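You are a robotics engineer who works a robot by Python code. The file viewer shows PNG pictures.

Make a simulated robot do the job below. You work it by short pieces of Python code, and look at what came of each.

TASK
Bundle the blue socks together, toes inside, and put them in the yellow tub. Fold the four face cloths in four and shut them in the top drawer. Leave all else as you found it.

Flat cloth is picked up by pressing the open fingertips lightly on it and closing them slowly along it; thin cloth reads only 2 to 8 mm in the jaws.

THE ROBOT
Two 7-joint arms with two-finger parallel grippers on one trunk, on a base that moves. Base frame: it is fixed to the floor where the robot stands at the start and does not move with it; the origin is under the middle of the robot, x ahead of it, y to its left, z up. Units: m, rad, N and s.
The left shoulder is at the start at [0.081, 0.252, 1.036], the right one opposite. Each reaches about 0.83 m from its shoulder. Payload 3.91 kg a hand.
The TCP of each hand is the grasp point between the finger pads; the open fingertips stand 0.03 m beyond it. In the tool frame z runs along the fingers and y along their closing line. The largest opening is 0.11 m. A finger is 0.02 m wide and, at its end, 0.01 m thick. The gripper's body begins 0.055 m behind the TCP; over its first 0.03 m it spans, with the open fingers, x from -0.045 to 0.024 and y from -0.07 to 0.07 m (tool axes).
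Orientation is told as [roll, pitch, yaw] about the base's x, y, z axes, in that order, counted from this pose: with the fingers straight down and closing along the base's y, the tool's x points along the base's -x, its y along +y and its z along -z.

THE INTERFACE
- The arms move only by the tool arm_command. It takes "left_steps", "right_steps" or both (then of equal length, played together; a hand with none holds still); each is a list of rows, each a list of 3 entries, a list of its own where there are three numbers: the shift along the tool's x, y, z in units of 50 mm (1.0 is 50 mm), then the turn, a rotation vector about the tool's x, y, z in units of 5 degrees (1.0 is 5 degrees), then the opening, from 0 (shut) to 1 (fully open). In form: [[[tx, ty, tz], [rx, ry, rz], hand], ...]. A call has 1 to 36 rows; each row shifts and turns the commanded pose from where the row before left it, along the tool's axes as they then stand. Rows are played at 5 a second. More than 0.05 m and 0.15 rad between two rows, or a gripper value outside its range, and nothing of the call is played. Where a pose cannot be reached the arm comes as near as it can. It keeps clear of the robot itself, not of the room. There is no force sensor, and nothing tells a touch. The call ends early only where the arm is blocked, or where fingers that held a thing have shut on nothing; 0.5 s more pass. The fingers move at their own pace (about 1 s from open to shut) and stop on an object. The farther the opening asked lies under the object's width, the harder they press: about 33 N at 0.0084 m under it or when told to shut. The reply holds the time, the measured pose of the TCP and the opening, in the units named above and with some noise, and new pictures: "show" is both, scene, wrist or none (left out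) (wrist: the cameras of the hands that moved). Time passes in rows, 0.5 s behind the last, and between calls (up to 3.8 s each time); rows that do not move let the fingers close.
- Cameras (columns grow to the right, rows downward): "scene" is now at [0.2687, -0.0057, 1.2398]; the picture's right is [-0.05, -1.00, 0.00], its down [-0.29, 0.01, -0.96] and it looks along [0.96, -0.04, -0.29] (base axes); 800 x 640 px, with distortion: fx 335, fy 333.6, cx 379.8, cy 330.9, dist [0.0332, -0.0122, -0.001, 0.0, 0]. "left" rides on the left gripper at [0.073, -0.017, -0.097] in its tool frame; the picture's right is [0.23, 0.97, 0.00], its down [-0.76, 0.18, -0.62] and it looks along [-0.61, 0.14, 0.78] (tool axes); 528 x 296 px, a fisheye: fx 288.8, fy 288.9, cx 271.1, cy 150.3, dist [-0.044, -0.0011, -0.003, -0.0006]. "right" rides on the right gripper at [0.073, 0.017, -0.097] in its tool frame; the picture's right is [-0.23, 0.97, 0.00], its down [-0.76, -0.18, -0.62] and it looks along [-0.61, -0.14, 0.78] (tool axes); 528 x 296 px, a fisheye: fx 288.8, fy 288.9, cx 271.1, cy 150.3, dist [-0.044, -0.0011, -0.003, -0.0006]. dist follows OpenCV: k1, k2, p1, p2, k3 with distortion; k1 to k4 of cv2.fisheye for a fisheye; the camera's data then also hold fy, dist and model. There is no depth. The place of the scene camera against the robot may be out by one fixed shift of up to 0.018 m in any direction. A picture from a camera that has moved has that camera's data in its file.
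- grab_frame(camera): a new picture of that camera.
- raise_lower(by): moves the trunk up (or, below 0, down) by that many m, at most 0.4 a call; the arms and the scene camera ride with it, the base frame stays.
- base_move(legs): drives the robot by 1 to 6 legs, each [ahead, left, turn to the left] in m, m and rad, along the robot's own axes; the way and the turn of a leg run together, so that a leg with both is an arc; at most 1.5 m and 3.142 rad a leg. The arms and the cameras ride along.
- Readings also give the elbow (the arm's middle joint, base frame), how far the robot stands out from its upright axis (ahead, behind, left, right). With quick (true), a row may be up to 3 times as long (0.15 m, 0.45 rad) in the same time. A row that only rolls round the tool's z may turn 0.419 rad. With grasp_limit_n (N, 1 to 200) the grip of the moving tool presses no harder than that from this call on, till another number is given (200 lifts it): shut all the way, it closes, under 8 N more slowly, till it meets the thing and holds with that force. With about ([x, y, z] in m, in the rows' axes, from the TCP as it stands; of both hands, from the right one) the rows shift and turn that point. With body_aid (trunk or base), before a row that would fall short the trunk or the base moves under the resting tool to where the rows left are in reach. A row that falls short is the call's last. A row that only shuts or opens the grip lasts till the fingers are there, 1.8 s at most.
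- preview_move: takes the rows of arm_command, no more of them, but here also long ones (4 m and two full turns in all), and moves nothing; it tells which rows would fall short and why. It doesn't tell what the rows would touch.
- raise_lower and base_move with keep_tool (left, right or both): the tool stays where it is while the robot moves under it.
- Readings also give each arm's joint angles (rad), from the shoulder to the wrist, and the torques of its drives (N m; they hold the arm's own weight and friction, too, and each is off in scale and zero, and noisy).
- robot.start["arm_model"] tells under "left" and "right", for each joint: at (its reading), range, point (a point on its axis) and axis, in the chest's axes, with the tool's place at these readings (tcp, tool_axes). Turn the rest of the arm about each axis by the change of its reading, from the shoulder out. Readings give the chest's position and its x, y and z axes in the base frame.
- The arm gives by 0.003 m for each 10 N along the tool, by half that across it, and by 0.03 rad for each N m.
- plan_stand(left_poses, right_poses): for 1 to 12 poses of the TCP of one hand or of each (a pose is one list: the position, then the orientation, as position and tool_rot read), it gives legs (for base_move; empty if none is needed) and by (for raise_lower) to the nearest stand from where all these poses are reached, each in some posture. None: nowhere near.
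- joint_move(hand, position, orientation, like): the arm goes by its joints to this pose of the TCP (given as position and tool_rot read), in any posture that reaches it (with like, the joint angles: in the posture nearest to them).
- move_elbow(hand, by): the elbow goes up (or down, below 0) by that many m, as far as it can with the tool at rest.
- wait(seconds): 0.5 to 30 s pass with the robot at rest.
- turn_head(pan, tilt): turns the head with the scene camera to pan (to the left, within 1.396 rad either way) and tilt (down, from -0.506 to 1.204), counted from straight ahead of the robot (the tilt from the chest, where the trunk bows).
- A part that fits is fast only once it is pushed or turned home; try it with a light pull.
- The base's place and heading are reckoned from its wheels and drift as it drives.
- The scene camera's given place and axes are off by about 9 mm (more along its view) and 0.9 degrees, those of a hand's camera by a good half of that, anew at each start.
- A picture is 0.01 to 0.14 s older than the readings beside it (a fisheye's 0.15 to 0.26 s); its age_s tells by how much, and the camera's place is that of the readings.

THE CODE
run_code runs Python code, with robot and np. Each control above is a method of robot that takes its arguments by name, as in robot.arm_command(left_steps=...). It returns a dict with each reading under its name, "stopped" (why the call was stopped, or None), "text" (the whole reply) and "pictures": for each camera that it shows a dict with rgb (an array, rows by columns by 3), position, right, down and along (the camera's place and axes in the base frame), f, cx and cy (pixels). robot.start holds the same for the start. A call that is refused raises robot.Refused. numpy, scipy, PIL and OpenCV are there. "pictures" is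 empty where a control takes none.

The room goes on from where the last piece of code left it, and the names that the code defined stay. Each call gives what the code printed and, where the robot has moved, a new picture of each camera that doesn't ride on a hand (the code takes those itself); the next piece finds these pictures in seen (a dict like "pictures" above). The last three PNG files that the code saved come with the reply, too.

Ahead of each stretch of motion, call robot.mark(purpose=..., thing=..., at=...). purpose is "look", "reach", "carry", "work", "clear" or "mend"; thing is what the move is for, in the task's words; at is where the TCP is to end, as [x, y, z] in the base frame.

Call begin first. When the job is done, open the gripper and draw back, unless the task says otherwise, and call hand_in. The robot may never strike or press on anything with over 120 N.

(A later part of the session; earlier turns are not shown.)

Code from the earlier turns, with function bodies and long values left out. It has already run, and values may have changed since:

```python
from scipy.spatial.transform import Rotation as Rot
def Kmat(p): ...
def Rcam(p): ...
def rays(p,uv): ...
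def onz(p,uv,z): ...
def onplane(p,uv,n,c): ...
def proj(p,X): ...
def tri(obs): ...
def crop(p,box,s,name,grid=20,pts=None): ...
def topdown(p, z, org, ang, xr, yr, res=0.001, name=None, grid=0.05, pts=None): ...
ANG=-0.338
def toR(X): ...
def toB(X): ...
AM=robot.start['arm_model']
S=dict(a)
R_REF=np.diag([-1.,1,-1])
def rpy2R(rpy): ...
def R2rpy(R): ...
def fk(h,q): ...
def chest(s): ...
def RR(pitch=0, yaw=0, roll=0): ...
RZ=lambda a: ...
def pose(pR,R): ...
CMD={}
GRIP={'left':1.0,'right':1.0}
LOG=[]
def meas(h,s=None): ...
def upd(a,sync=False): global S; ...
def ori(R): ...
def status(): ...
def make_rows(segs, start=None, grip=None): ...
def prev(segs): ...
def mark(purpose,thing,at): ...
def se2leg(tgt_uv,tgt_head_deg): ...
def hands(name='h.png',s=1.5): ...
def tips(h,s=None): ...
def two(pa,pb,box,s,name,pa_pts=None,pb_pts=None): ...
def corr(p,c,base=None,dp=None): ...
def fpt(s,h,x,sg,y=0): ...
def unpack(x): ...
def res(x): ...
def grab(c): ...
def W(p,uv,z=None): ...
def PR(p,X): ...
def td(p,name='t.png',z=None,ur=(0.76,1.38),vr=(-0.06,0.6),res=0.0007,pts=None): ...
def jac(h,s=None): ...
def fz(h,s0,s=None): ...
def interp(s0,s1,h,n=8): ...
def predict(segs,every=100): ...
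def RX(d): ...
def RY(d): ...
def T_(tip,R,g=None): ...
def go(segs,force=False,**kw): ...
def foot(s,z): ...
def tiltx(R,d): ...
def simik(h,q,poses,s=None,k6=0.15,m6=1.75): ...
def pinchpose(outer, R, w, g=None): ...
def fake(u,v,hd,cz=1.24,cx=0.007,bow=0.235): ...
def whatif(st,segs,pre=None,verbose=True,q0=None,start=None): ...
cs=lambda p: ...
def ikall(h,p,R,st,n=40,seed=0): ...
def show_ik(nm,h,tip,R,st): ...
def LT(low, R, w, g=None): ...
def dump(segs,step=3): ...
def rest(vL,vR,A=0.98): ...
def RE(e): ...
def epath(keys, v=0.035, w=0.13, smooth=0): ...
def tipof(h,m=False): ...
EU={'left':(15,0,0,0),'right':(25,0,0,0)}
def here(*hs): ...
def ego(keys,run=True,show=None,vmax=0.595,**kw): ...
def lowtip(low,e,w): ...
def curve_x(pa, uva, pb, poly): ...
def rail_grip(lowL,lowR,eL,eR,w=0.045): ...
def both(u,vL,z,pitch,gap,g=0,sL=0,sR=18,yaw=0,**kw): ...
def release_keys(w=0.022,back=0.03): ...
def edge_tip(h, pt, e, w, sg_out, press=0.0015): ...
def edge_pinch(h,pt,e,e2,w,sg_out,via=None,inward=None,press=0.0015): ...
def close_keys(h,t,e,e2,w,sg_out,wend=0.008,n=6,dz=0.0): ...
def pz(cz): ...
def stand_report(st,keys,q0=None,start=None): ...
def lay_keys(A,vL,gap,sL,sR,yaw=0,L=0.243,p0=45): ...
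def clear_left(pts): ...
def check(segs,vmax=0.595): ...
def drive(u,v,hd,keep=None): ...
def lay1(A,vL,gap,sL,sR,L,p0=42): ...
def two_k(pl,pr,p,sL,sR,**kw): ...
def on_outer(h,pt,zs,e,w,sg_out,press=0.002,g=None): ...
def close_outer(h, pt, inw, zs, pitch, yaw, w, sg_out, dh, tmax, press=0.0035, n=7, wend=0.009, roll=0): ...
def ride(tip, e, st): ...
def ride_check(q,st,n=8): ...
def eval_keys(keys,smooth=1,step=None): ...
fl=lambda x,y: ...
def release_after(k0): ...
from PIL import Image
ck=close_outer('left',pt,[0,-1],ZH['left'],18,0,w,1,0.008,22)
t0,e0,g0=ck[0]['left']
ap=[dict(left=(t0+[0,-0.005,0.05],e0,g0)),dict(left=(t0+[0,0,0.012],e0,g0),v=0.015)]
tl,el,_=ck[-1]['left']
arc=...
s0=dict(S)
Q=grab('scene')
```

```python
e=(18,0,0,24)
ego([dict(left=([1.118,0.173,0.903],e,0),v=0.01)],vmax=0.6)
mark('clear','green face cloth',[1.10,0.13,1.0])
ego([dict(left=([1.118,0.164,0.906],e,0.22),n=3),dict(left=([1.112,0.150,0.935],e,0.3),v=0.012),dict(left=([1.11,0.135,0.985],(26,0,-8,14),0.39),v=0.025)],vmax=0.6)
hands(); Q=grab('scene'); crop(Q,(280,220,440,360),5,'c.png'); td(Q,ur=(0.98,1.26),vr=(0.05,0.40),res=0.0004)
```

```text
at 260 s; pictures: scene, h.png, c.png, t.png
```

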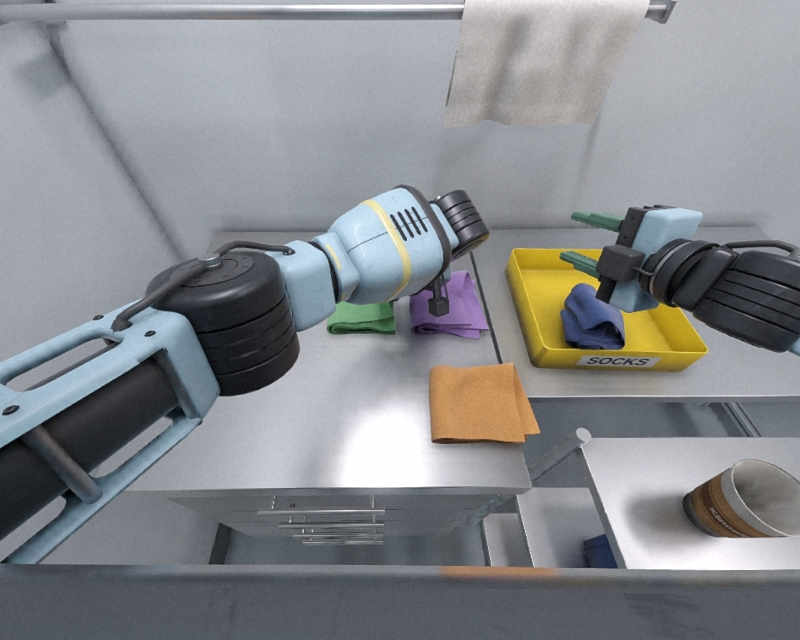

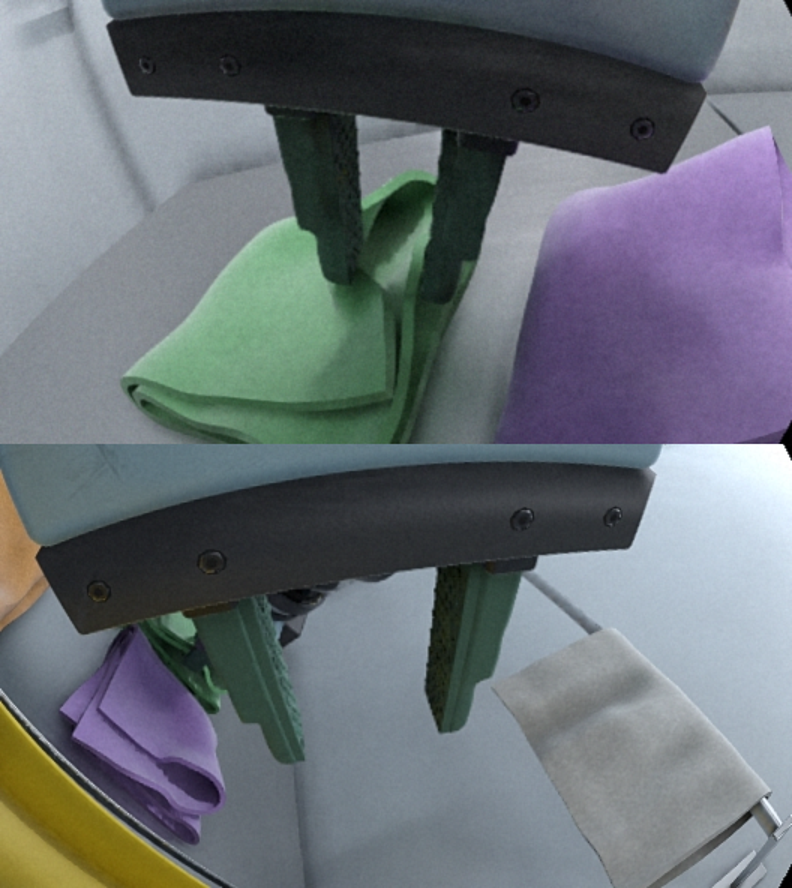

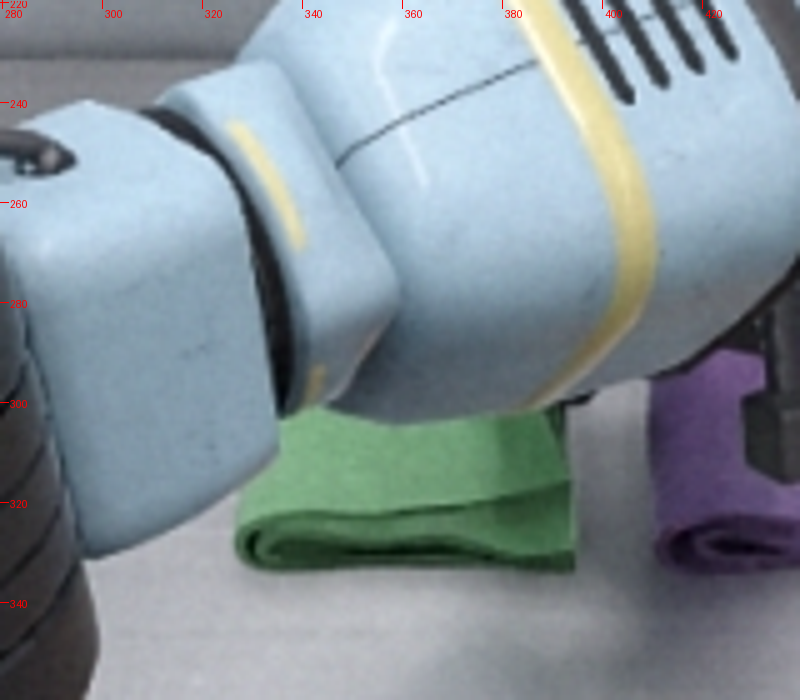

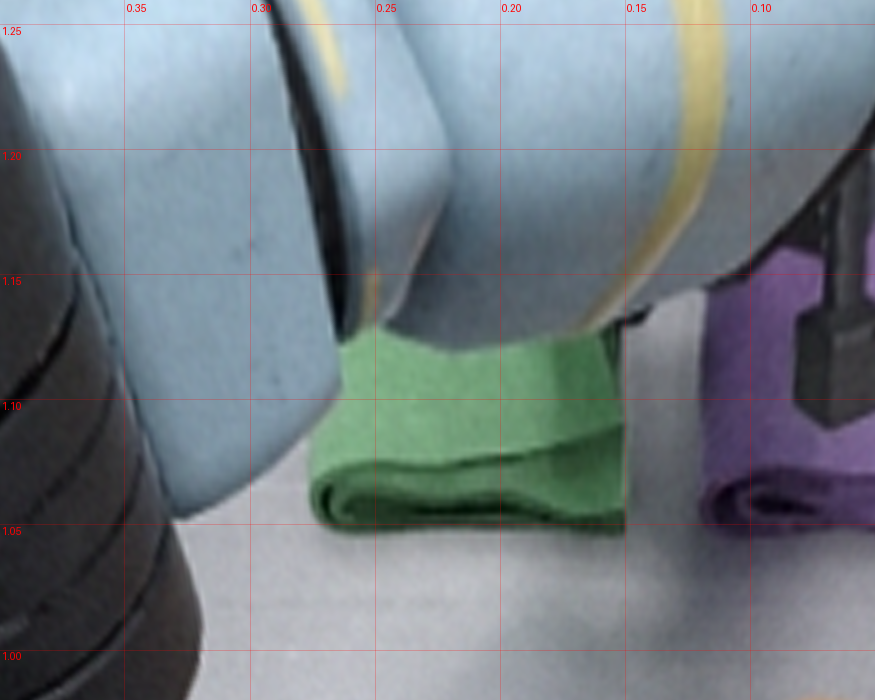

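```python
status(); print(S.get('text')); print(EU); print(tipof('left'),tipof('left',True))
for l in LOG[-3:]: print(l['t'],toR(l['left_position']),l['left_gripper_width'],l.get('stopped'))
hands()
```

```text
t 260.3 base [0.5261 0.1848] head -0.4 chest [0.5344 0.1842 1.2399] bow 0.23 out [0.61, 0.28, 0.32, 0.63] trunk [-0.488, 0.027]
left [1.109  0.1539 0.9309] fing [ 0.28  0.41 -0.87] close [-0.12  0.91  0.39] w 0.0238 elb [0.8485 0.3004 1.1479] q [ 1.51 -0.32 -1.5   0.58  0.78 -1.6   1.01] cmd-meas [-0.0118 -0.0261  0.0803]
right [ 1.0483 -0.1034  1.08  ] fing [ 0.9   0.3  -0.33] close [-0.34  0.   -0.94] w 0.0452 elb [ 0.6563 -0.3746  1.154 ] q [ 1.03  1.24 -1.    2.18  0.29 -0.62 -0.37] cmd-meas [0.0001 0.0001 0.0004]
t: 260.3
left_position: [1.0973, -0.2226, 0.9309]
left_tool_rot: [0.419, -0.314, -0.342]
left_gripper_width: 0.0238
left_joint angles: [1.51, -0.323, -1.496, 0.578, 0.784, -1.595, 1.012]
left_joint torques: [19.6, -1.46, 3.03, 1.54, -0.41, -0.3, 0.15]
left_elbow: [0.9001, 0.002, 1.1479]
left hand out of reach, approached as far as the arm can: row 3 (row 3: the arm would meet the robot's body; short by 0.003 m and 0.0 rad)
right_position: [0.9547, -0.4452, 1.08]
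right_tool_rot: [-1.236, -0.103, 1.515]
right_gripper_width: 0.0452
right_joint angles: [1.028, 1.237, -0.998, 2.176, 0.288, -0.625, -0.374]
right_joint torques: [11.1, 7.75, 7.06, 0.82, -0.48, 0.43, -0.1]
right_elbow: [0.495, -0.571, 1.154]
left joints allow a turn about the tool's z of: [1.396, 0.0]
trunk travel left (down, up): [-0.488, 0.027]
robot x, y, heading: [0.5576, -0.0001, -0.345]
stands out: [0.61, 0.28, 0.32, 0.63]
chest position: [0.5653, -0.0034, 1.2399]
chest axes: [[0.9155, -0.3284, -0.2324], [0.3377, 0.9412, 0.0002], [0.2186, -0.0787, 0.9726]]
head pan, tilt: [0.0, 0.899]
{'left': (26, 0, -8, 14), 'right': (70, np.float64(-0.6990435865845548), 90, 18)}
[1.11  0.135 0.985] [1.1175 0.166  0.9048]
257.6 [1.1092 0.1775 0.9421] 0.0057 None
259.2 [1.1091 0.1605 0.9293] 0.0057 None
260.3 [1.109  0.1539 0.9309] 0.0238 None
at 260 s; pictures: h.png
```

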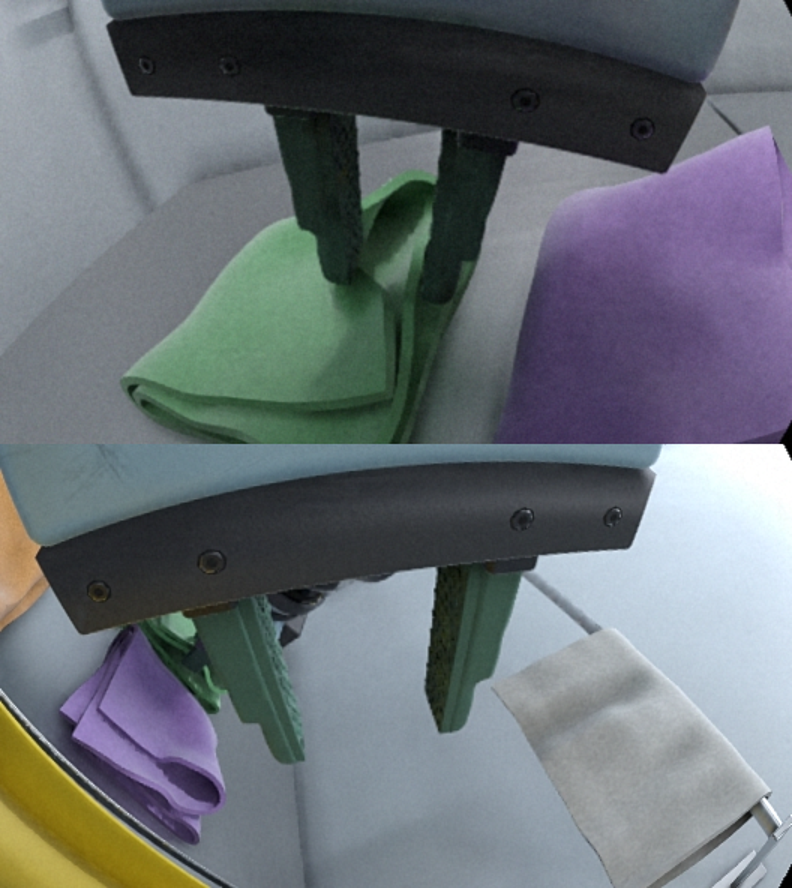

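```python
def euof(R,yaw=0):
    M=Rot.from_euler('z',-yaw,degrees=True).as_matrix()@R@R_REF.T
    a,b,c=Rot.from_matrix(M).as_euler('YXZ',degrees=True); return (-a,yaw,c,b)
print(euof(RE((26,0,-8,14))), euof(RE((122,0,-90,-14))))
def resync(h,yaw=0):
    CMD[h]=meas(h); EU[h]=euof(CMD[h][1],yaw); GRIP[h]=S[h+'_gripper_width']/0.11 if GRIP[h]>0 else 0
def _go(segs,show=None,**kw):
    rows,traj=make_rows(segs); n=len(next(iter(rows.values()))); a=None
    for i in range(0,n,36):
        j=min(n,i+36); args={h+'_steps':r[i:j] for h,r in rows.items()}
        if show and j==n: args['show']=show
        a=robot.arm_command(**args,**kw)
        for h in rows: CMD[h]=traj[h][j][:2]; GRIP[h]=traj[h][j][2]
        short=[l for l in a['text'].split('\n') if 'out of reach' in l]
        if short and not a['stopped']: a['stopped']=' '.join(short)
        upd(a)
        if a['stopped']:
            for h in rows: resync(h,EU[h][1])
            break
    return a
def ok(keys,**kw):
    sg=ego(keys,run=False,**kw); t=prev(sg); return 'every row is in reach' in t['text']
resync('left'); print(EU['left'],GRIP)
t=tipof('left')
keys=[dict(left=(t+[0,-0.010,0.012],(18,0,0,16),0.28),v=0.006),dict(left=(t+[-0.002,-0.014,0.04],(20,0,0,6),0.33),v=0.012),dict(left=([1.115,0.15,0.99],(30,0,-12,-6),0.39),v=0.025)]
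if ok(keys):
    ego(keys,vmax=0.6); status()
hands(); Q=grab('scene'); crop(Q,(280,220,440,360),5,'c.png'); td(Q,ur=(0.98,1.26),vr=(0.05,0.40),res=0.0004)
```

```text
(np.float64(26.0), 0, np.float64(-7.999999999999998), np.float64(13.999999999999995)) (np.float64(122.0), 0, np.float64(-89.99999999999999), np.float64(-13.999999999999982))
(np.float64(18.087767903806157), 0, np.float64(-0.23848746460264642), np.float64(23.935960456195538)) {'left': 0.21636363636363637, 'right': np.float64(0.4)}
9 rows: every row is in reach
t 262.7 base [0.5261 0.1848] head -0.4 chest [0.5352 0.1846 1.2392] bow 0.24 out [0.6, 0.28, 0.34, 0.63] trunk [-0.488, 0.027]
left [1.1001 0.1541 1.0165] fing [ 0.5  -0.1  -0.86] close [0.23 0.97 0.01] w 0.043 elb [0.8806 0.4557 1.159 ] q [ 1.56  0.15 -1.4   1.43  0.85 -1.4   1.04] cmd-meas [-0.0001 -0.001  -0.0007]
right [ 1.0486 -0.1032  1.0806] fing [ 0.9   0.29 -0.33] close [-0.34 -0.   -0.94] w 0.0452 elb [ 0.6563 -0.3746  1.154 ] q [ 1.03  1.24 -1.    2.18  0.29 -0.63 -0.37] cmd-meas [-0.0002 -0.0001 -0.0002]
at 263 s; pictures: scene, h.png, c.png, t.png
```

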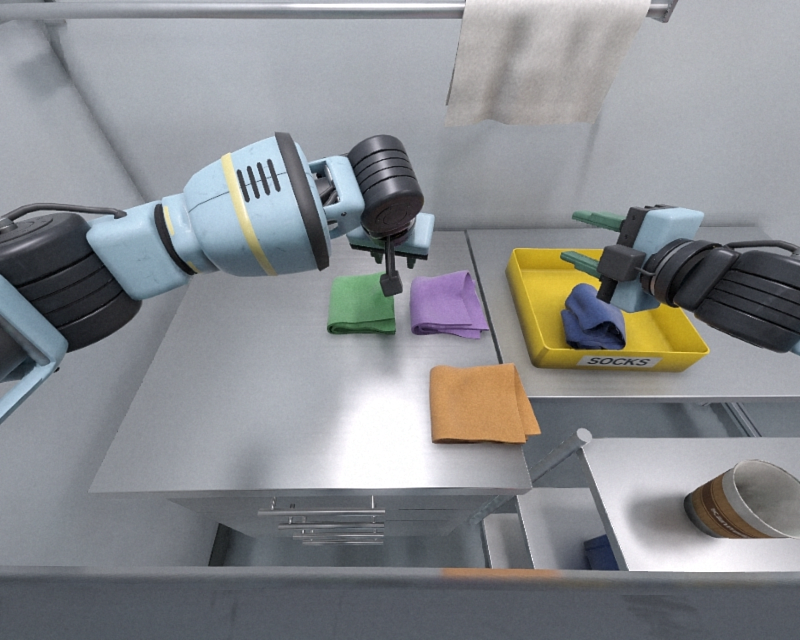

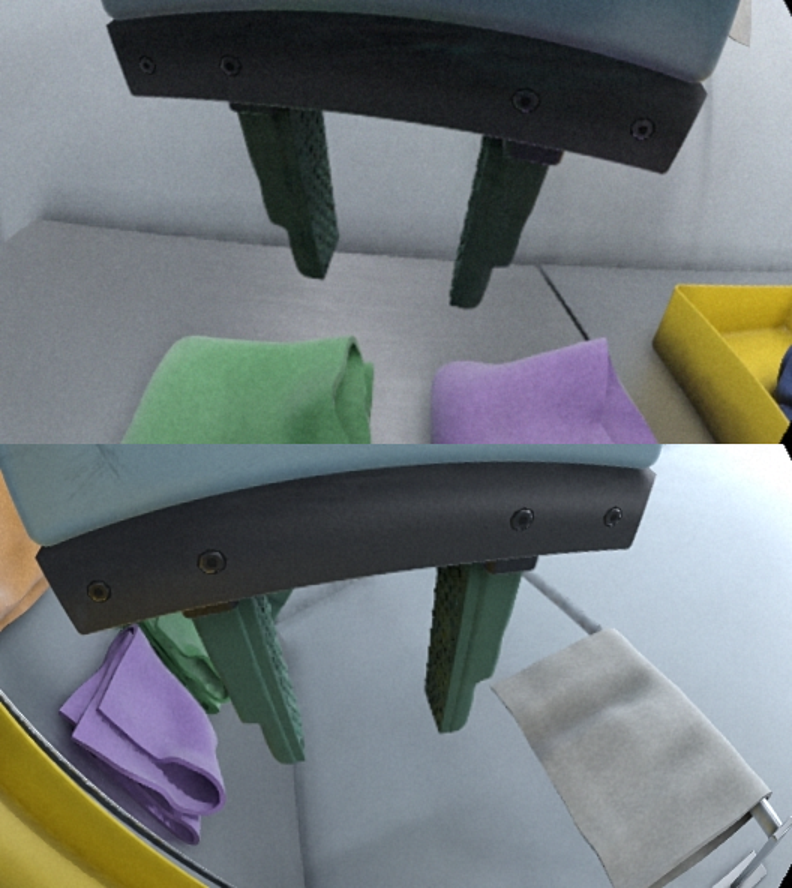

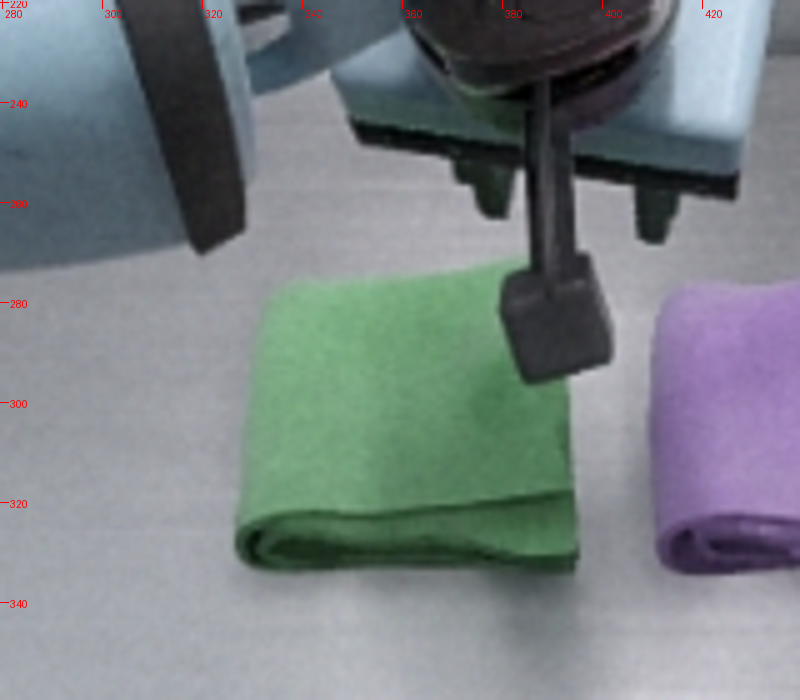

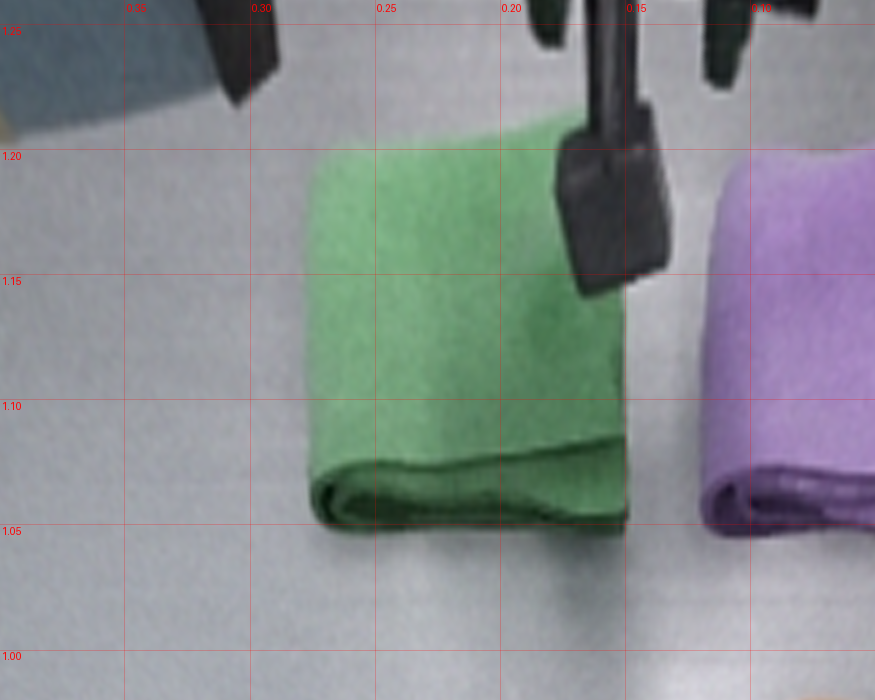

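```python
Q=grab('scene'); Pr=grab('right')
crop(Q,(430,60,650,150),4,'c.png')
Image.fromarray(Pr['rgb']).resize((528*3,296*3),Image.LANCZOS).save('r.png')
for sL in (-10,-20):
  for sR in (0,10):
    eL=(122,0,-90,sL); eR=(122,0,90,sR)
    pre=dict(left=([1.205,0.048,1.125],eL,0.39),right=([1.205,-0.13,1.125],eR,0.39))
    fin=dict(left=([1.25,0.048,1.175],eL,0.39),right=([1.25,-0.13,1.175],eR,0.39))
    keys=[dict(left=([1.15,0.10,1.06],(70,0,-55,sL),0.39),right=([1.14,-0.12,1.09],(95,0,90,sR),0.39)),pre,fin]
    print(sL,sR); sg=eval_keys(keys); prev(sg)
```

```text
-10 0
clear [74, 74, 74, 74, 74, 74, 74, 74, 74, 74, 74, 74, 74, 74, 74, 74, 74, 74, 74, 74, 74]
left 21 rows; elbow end [0.843  0.2954 1.1367] vmax 0.456 zmin 1.137 wrist [1.0615 0.0908 1.0619] q [ 1.48 -0.34 -1.57  0.48 -1.15 -0.99  0.68] err 0.0066
right 21 rows; elbow end [ 0.7723 -0.2314  1.0429] vmax -0.231 zmin 1.014 wrist [ 1.0634 -0.13    1.0584] q [ 1.01  0.57 -0.72  1.31 -1.63 -0.59  0.78] err 0.0001
21 rows: left hand would fall short: row 20, 21 (row 20: the arm would meet the robot's body; short by 0.009 m and 0.017 rad; the last pose is in reach with the trunk moved by -0.1 m; with body_aid the robot looks for a place from which the rows are in reach)
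-10 10
clear [74, 74, 74, 74, 74, 74, 74, 74, 74, 74, 74, 74, 74, 74, 74, 74, 74, 74, 74, 74, 74]
left 21 rows; elbow end [0.843  0.2954 1.1367] vmax 0.456 zmin 1.137 wrist [1.0615 0.0908 1.0619] q [ 1.48 -0.34 -1.57  0.48 -1.15 -0.99  0.68] err 0.0066
right 21 rows; elbow end [ 0.7781 -0.0845  0.9881] vmax -0.076 zmin 0.937 wrist [ 1.0663 -0.1682  1.0601] q [ 0.89  0.02  0.28  1.27 -1.19  0.5  -0.43] err 0.0001
21 rows: left hand would fall short: row 20, 21 (row 20: the arm would meet the robot's body; short by 0.009 m and 0.017 rad; the last pose is in reach with the trunk moved by -0.1 m; with body_aid the robot looks for a place from which the rows are in reach)
-20 0
clear [74, 74, 74, 74, 74, 74, 74, 74, 74, 74, 74, 74, 74, 74, 74, 74, 74, 74, 74, 74, 74, 74]
left 22 rows; elbow end [0.8639 0.3226 1.1711] vmax 0.473 zmin 1.161 wrist [1.0746 0.1233 1.0655] q [ 1.65 -0.26 -2.06  0.61 -0.81 -1.    0.86] err 0.0001
right 22 rows; elbow end [ 0.7723 -0.2314  1.0429] vmax -0.231 zmin 1.014 wrist [ 1.0634 -0.13    1.0584] q [ 1.01  0.57 -0.72  1.31 -1.63 -0.59  0.78] err 0.0001
22 rows: every row is in reach
-20 10
clear [74, 74, 74, 74, 74, 74, 74, 74, 74, 74, 74, 74, 74, 74, 74, 74, 74, 74, 74, 74, 74, 74]
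left 22 rows; elbow end [0.8639 0.3226 1.1711] vmax 0.473 zmin 1.161 wrist [1.0746 0.1233 1.0655] q [ 1.65 -0.26 -2.06  0.61 -0.81 -1.    0.86] err 0.0001
right 22 rows; elbow end [ 0.778  -0.0846  0.9881] vmax -0.076 zmin 0.937 wrist [ 1.0663 -0.1682  1.0601] q [ 0.89  0.02  0.28  1.27 -1.19  0.5  -0.43] err 0.0001
22 rows: every row is in reach
at 263 s; pictures: scene, c.png, r.png
```

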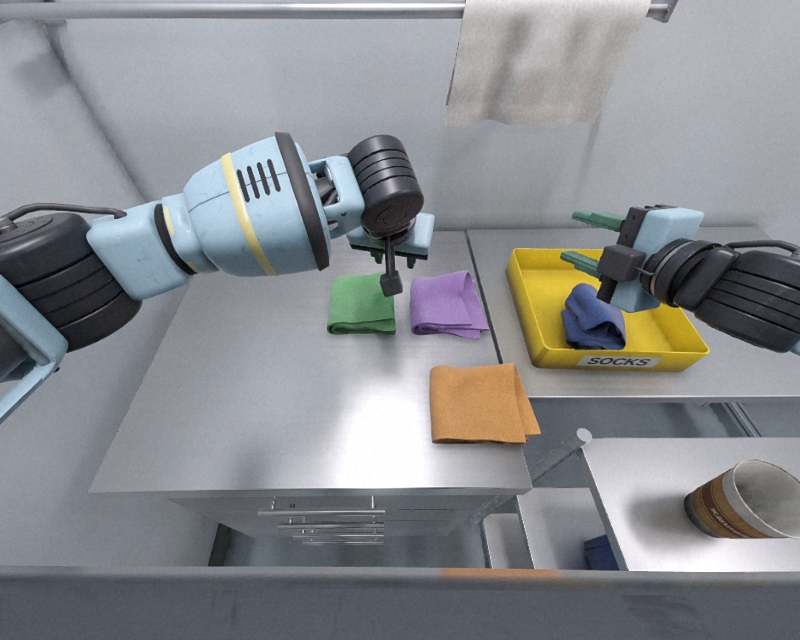

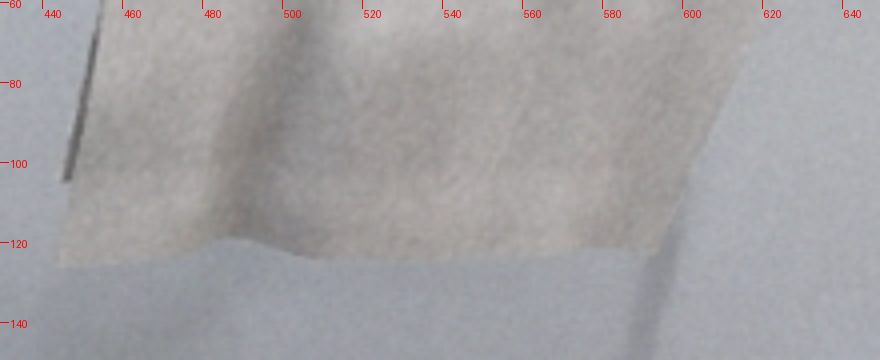

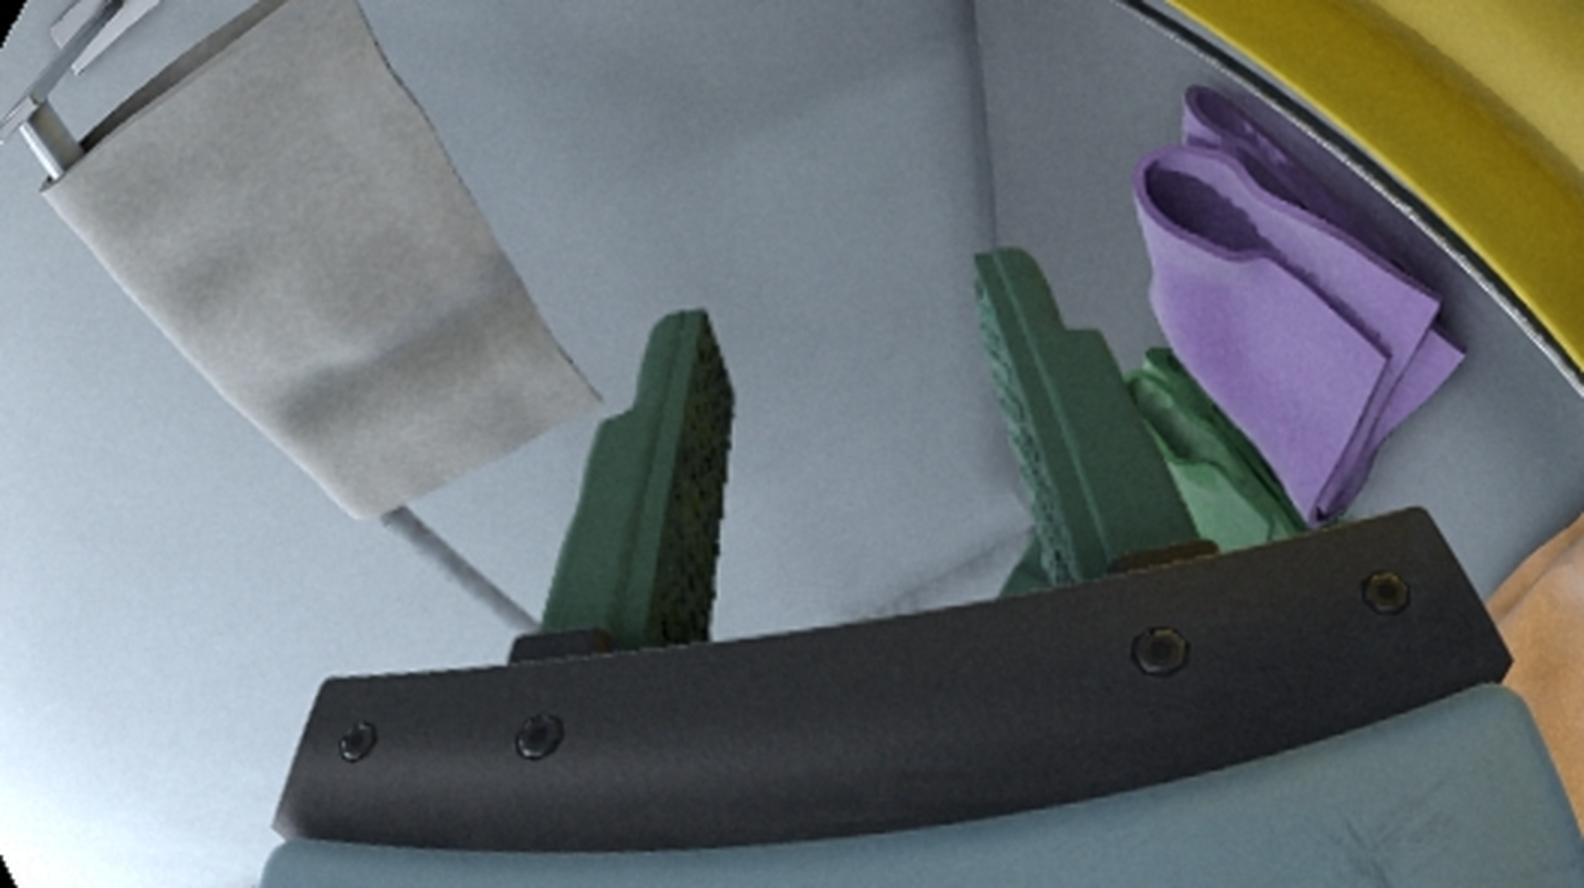

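```python
def simseq(keys,q0,st,start=None,verbose=True,tag=''):
    sg=epath(keys); hs=[h for h in('left','right') if h in keys[0]]
    start={h:T_(keys[0][h][0],RE(keys[0][h][1]))[:2] for h in hs}
    rows,traj=make_rows(sg,start=start); out={}
    for h in hs:
        o=simik(h,q0[h],traj[h],fake(*st)); E=np.array([x[1][3] for x in o]); Qs=np.array([x[0] for x in o]); out[h]=o[-1][0]
        cl=min(clear_left(x[1]) for x in o) if h=='left' else 0
        if verbose: print(tag,h[0],'clear %.3f'%cl,'elb end',np.round(E[-1],2),'v[%.2f %.2f] zmin %.2f'%(E[:,1].min(),E[:,1].max(),E[:,2].min()),'q2[%.2f %.2f] q4min %.2f q6[%.2f %.2f] q7[%.2f %.2f] err %.4f'%(Qs[:,1].min(),Qs[:,1].max(),Qs[:,3].min(),Qs[:,5].min(),Qs[:,5].max(),Qs[:,6].min(),Qs[:,6].max(),max(x[2] for x in o)))
    return out
print(np.round(AM['left']['range'],2)); print(np.round(AM['right']['range'],2))
qnow={h:np.array(S[h+'_joint angles']) for h in('left','right')}
st0=(0.526,0.185,-0.4); gap=0.178
for sLg,sRg,sL,sR,st1 in [(-18,0,-10,8,(0.36,0.18,-0.4)),(-18,0,0,15,(0.36,0.18,-0.4)),(-18,0,-18,0,(0.36,0.18,-0.4)),(-18,-6,-6,8,(0.34,0.18,-0.4))]:
    print('---',sLg,sRg,sL,sR,st1)
    eL=(122,0,-90,sLg); eR=(122,0,90,sRg)
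    k=[here('left','right'),dict(left=([1.15,0.10,1.06],(70,0,-55,sLg),0.39),right=([1.14,-0.12,1.09],(95,0,90,sRg),0.39)),
       both(1.205,0.048,1.125,122,gap,sL=sLg,sR=sRg),both(1.25,0.048,1.175,122,gap,sL=sLg,sR=sRg),both(1.15,0.07,1.215,100,gap,sL=sLg,sR=sRg),both(1.04,0.25,1.2,62,gap,sL=sL,sR=sR)]
    q1=simseq(k,qnow,st0,tag='rail')
    du=st1[0]-st0[0]; A=0.875; vL=0.345
    k2=[both(1.04+du,0.25-0.005,1.2,62,gap,sL=sL,sR=sR),both(A-0.01,vL,1.15,42,gap,sL=sL,sR=sR)]+lay1(A,vL,gap,sL,sR,0.243)+[both(A+0.07,vL,0.955,36,gap,sL=sL,sR=sR),both(A+0.008,vL,0.889,38,gap,sL=sL,sR=sR),both(A-0.025,vL,0.90,38,gap,sL=sL,sR=sR)]
    q2=simseq(k2,q1,st1,tag='lay ')
```

```text
[[-1.15  2.97]
 [-0.4   2.57]
 [-2.57  2.57]
 [ 0.03  2.51]
 [-2.86  2.86]
 [-2.01  2.01]
 [-3.    3.  ]]
[[-1.15  2.97]
 [-0.4   2.57]
 [-2.57  2.57]
 [ 0.03  2.51]
 [-2.86  2.86]
 [-2.01  2.01]
 [-3.    3.  ]]
--- -18 0 -10 8 (0.36, 0.18, -0.4)
rail l clear 0.030 elb end [0.84 0.6  1.31] v[0.31 0.60] zmin 1.16 q2[-0.29 0.60] q4min 0.55 q6[-1.43 -1.01] q7[0.06 1.03] err 0.0002
rail r clear 0.000 elb end [ 0.83 -0.21  1.13] v[-0.38 -0.21] zmin 1.01 q2[0.51 1.23] q4min 1.30 q6[-1.76 -0.48] q7[-0.54 0.79] err 0.0000
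lay  l clear -0.060 elb end [0.62 0.66 1.16] v[0.59 0.67] zmin 1.16 q2[0.60 0.91] q4min 1.68 q6[-1.43 -0.94] q7[-0.44 0.06] err 0.0001
lay  r clear 0.000 elb end [ 0.65 -0.16  1.05] v[-0.22 -0.12] zmin 1.05 q2[0.23 0.51] q4min 1.46 q6[-1.88 -1.35] q7[-0.50 -0.19] err 0.0001
--- -18 0 0 15 (0.36, 0.18, -0.4)
rail l clear 0.067 elb end [0.86 0.56 1.3 ] v[0.31 0.56] zmin 1.16 q2[-0.29 0.48] q4min 0.55 q6[-1.68 -1.01] q7[0.07 1.03] err 0.0002
rail r clear 0.000 elb end [ 0.82 -0.24  1.13] v[-0.38 -0.23] zmin 1.01 q2[0.56 1.23] q4min 1.30 q6[-1.58 -0.48] q7[-0.54 0.79] err 0.0000
lay  l clear -0.053 elb end [0.64 0.63 1.15] v[0.55 0.64] zmin 1.15 q2[0.48 0.79] q4min 1.67 q6[-1.68 -1.19] q7[-0.37 0.07] err 0.0001
lay  r clear 0.000 elb end [ 0.62 -0.18  1.02] v[-0.25 -0.13] zmin 1.02 q2[0.25 0.61] q4min 1.49 q6[-1.77 -1.25] q7[-0.63 -0.36] err 0.0001
--- -18 0 -18 0 (0.36, 0.18, -0.4)
rail l clear 0.003 elb end [0.82 0.62 1.31] v[0.31 0.62] zmin 1.16 q2[-0.29 0.70] q4min 0.55 q6[-1.39 -1.01] q7[0.05 1.03] err 0.0002
rail r clear 0.000 elb end [ 0.85 -0.18  1.12] v[-0.38 -0.18] zmin 1.01 q2[0.40 1.23] q4min 1.30 q6[-1.94 -0.48] q7[-0.56 0.79] err 0.0000
lay  l clear -0.064 elb end [0.6  0.68 1.17] v[0.62 0.69] zmin 1.17 q2[0.70 0.99] q4min 1.67 q6[-1.21 -0.71] q7[-0.55 0.05] err 0.0001
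lay  r clear 0.000 elb end [ 0.69 -0.14  1.1 ] v[-0.19 -0.11] zmin 1.10 q2[0.18 0.42] q4min 1.40 q6[-1.93 -1.39] q7[-0.50 0.03] err 0.0001
--- -18 -6 -6 8 (0.34, 0.18, -0.4)
rail l clear 0.045 elb end [0.85 0.58 1.3 ] v[0.31 0.58] zmin 1.16 q2[-0.29 0.55] q4min 0.55 q6[-1.54 -1.01] q7[0.07 1.03] err 0.0002
rail r clear 0.000 elb end [ 0.83 -0.2   1.12] v[-0.38 -0.20] zmin 1.02 q2[0.48 1.23] q4min 1.31 q6[-1.78 -0.63] q7[-0.58 0.65] err 0.0001
lay  l clear -0.060 elb end [0.61 0.65 1.16] v[0.58 0.66] zmin 1.16 q2[0.55 0.84] q4min 1.59 q6[-1.54 -1.01] q7[-0.47 0.07] err 0.0001
lay  r clear 0.000 elb end [ 0.62 -0.16  1.04] v[-0.21 -0.11] zmin 1.04 q2[0.18 0.48] q4min 1.36 q6[-1.86 -1.33] q7[-0.59 -0.29] err 0.0001
at 263 s; pictures: none, as the robot has not moved
```

```python
def swivel(h,q,by,s=None):
    s=s or S; c,Rc=chest(s); c=toR(c); Rc=RZ(-ANG)@Rc; q=np.array(q,float); rng=np.array(AM[h]['range'])
    p,R,pts,axs=fk(h,q); P=c+Rc@p; RR_=Rc@R; z0=(c+Rc@pts[3])[2]
    for it in range(400):
        p,R,pts,axs=fk(h,q); J=np.vstack([np.cross(axs,p-pts).T,axs.T]); n=np.linalg.svd(J)[2][-1]
        z=(c+Rc@pts[3])[2]; dz=(c+Rc@fk(h,q+1e-3*n)[2][3])[2]-z
        if (z-z0-by)*np.sign(by)>0 or abs(dz)<2e-6: break
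        q2=simik(h,q+0.02*n*np.sign(dz*by),[(P,RR_)],s,k6=0)[-1][0]
        if (q2<rng[:,0]+0.08).any() or (q2>rng[:,1]-0.08).any(): break
        q=q2
    return q,c+Rc@fk(h,q)[2][3]
for sLg,sRg,sL,sR,st1,vm,by in [(-18,0,-8,8,(0.36,0.18,-0.4),0.2,-0.15),(-18,0,-8,8,(0.36,0.18,-0.4),0.2,-0.22),(-18,0,0,12,(0.36,0.18,-0.4),0.2,-0.2),(-18,0,-8,8,(0.36,0.18,-8),0.2,-0.2),(-18,0,-15,3,(0.36,0.18,-0.4),0.2,-0.26)]:
    print('---',sLg,sRg,sL,sR,st1,by)
    k=[here('left','right'),dict(left=([1.15,0.10,1.06],(70,0,-55,sLg),0.39),right=([1.14,-0.12,1.09],(95,0,90,sRg),0.39)),
       both(1.205,0.048,1.125,122,gap,sL=sLg,sR=sRg),both(1.25,0.048,1.175,122,gap,sL=sLg,sR=sRg),both(1.15,0.07,1.215,100,gap,sL=sLg,sR=sRg),both(1.04,vm,1.2,70,gap,sL=sL,sR=sR)]
    q1=simseq(k,qnow,st0,tag='rail')
    q1['left'],el_=swivel('left',q1['left'],by,fake(*st0)); print('elbow',el_,np.round(q1['left'],2))
    du=st1[0]-st0[0]; A=0.875; vL=0.345
    k2=[both(1.04+du,vm+np.radians(st1[2])*0.5,1.2,70,gap,sL=sL,sR=sR,yaw=st1[2]),both(A-0.01,vL,1.15,42,gap,sL=sL,sR=sR)]+lay1(A,vL,gap,sL,sR,0.243)+[both(A+0.07,vL,0.955,36,gap,sL=sL,sR=sR),both(A+0.008,vL,0.889,38,gap,sL=sL,sR=sR),both(A-0.025,vL,0.90,38,gap,sL=sL,sR=sR)]
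    q2=simseq(k2,q1,st1,tag='lay ')
```

```text
--- -18 0 -8 8 (0.36, 0.18, -0.4) -0.15
rail l clear 0.072 elb end [0.87 0.54 1.29] v[0.31 0.54] zmin 1.16 q2[-0.29 0.41] q4min 0.55 q6[-1.60 -1.01] q7[0.13 1.03] err 0.0002
rail r clear 0.000 elb end [ 0.79 -0.27  1.12] v[-0.38 -0.23] zmin 1.01 q2[0.56 1.23] q4min 1.30 q6[-1.57 -0.48] q7[-0.52 0.79] err 0.0001
elbow [0.8659 0.5057 1.1378] [ 1.46  0.3  -1.11  2.18  0.2  -1.78 -0.38]
lay  l clear -0.078 elb end [0.56 0.64 1.04] v[0.50 0.64] zmin 1.04 q2[0.31 0.77] q4min 1.68 q6[-1.79 -1.23] q7[-0.74 -0.37] err 0.0001
lay  r clear 0.000 elb end [ 0.65 -0.16  1.05] v[-0.27 -0.12] zmin 1.05 q2[0.22 0.71] q4min 1.46 q6[-1.88 -1.35] q7[-0.51 -0.20] err 0.0001
--- -18 0 -8 8 (0.36, 0.18, -0.4) -0.22
rail l clear 0.072 elb end [0.87 0.54 1.29] v[0.31 0.54] zmin 1.16 q2[-0.29 0.41] q4min 0.55 q6[-1.60 -1.01] q7[0.13 1.03] err 0.0002
rail r clear 0.000 elb end [ 0.79 -0.27  1.12] v[-0.38 -0.23] zmin 1.01 q2[0.56 1.23] q4min 1.30 q6[-1.57 -0.48] q7[-0.52 0.79] err 0.0001
elbow [0.8431 0.4613 1.0695] [ 1.23  0.16 -0.89  2.18  0.   -1.81 -0.67]
lay  l clear -0.078 elb end [0.55 0.63 1.02] v[0.46 0.63] zmin 1.02 q2[0.16 0.73] q4min 1.68 q6[-1.94 -1.27] q7[-0.79 -0.54] err 0.0001
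lay  r clear 0.000 elb end [ 0.65 -0.16  1.05] v[-0.27 -0.12] zmin 1.05 q2[0.22 0.71] q4min 1.46 q6[-1.88 -1.35] q7[-0.51 -0.20] err 0.0001
--- -18 0 0 12 (0.36, 0.18, -0.4) -0.2
rail l clear 0.074 elb end [0.88 0.51 1.28] v[0.31 0.51] zmin 1.16 q2[-0.29 0.31] q4min 0.55 q6[-1.78 -1.01] q7[0.12 1.03] err 0.0002
rail r clear 0.000 elb end [ 0.78 -0.29  1.13] v[-0.38 -0.23] zmin 1.01 q2[0.56 1.23] q4min 1.30 q6[-1.46 -0.48] q7[-0.51 0.79] err 0.0000
elbow [0.8765 0.4839 1.1621] [ 1.55  0.24 -1.21  2.12  0.18 -1.93 -0.29]
lay  l clear -0.060 elb end [0.6  0.63 1.08] v[0.48 0.63] zmin 1.08 q2[0.25 0.75] q4min 1.67 q6[-1.92 -1.34] q7[-0.55 -0.23] err 0.0001
lay  r clear 0.000 elb end [ 0.63 -0.17  1.03] v[-0.29 -0.13] zmin 1.03 q2[0.24 0.77] q4min 1.48 q6[-1.82 -1.30] q7[-0.57 -0.29] err 0.0001
--- -18 0 -8 8 (0.36, 0.18, -8) -0.2
rail l clear 0.072 elb end [0.87 0.54 1.29] v[0.31 0.54] zmin 1.16 q2[-0.29 0.41] q4min 0.55 q6[-1.60 -1.01] q7[0.13 1.03] err 0.0002
rail r clear 0.000 elb end [ 0.79 -0.27  1.12] v[-0.38 -0.23] zmin 1.01 q2[0.56 1.23] q4min 1.30 q6[-1.57 -0.48] q7[-0.52 0.79] err 0.0001
elbow [0.852  0.4775 1.0899] [ 1.3   0.21 -0.96  2.18  0.06 -1.81 -0.57]
lay  l clear -0.066 elb end [0.58 0.65 1.05] v[0.43 0.65] zmin 1.05 q2[0.22 0.92] q4min 1.83 q6[-1.94 -1.25] q7[-0.68 -0.37] err 0.0001
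lay  r clear 0.000 elb end [ 0.61 -0.15  1.04] v[-0.30 -0.10] zmin 1.04 q2[0.03 0.70] q4min 1.28 q6[-1.81 -1.31] q7[-0.63 -0.33] err 0.0001
--- -18 0 -15 3 (0.36, 0.18, -0.4) -0.26
rail l clear 0.063 elb end [0.86 0.56 1.3 ] v[0.31 0.56] zmin 1.16 q2[-0.29 0.49] q4min 0.55 q6[-1.42 -1.01] q7[0.14 1.03] err 0.0002
rail r clear 0.000 elb end [ 0.8  -0.25  1.11] v[-0.38 -0.23] zmin 1.01 q2[0.56 1.23] q4min 1.30 q6[-1.71 -0.48] q7[-0.53 0.79] err 0.0001
elbow [0.8202 0.4515 1.0338] [ 1.09  0.12 -0.74  2.22  0.03 -1.7  -0.84]
lay  l clear -0.078 elb end [0.51 0.62 0.99] v[0.45 0.62] zmin 0.99 q2[0.12 0.66] q4min 1.67 q6[-1.94 -1.21] q7[-0.98 -0.73] err 0.0001
lay  r clear 0.000 elb end [ 0.67 -0.15  1.09] v[-0.25 -0.12] zmin 1.09 q2[0.21 0.63] q4min 1.42 q6[-1.90 -1.37] q7[-0.52 -0.04] err 0.0001
at 263 s; pictures: none, as the robot has not moved
```

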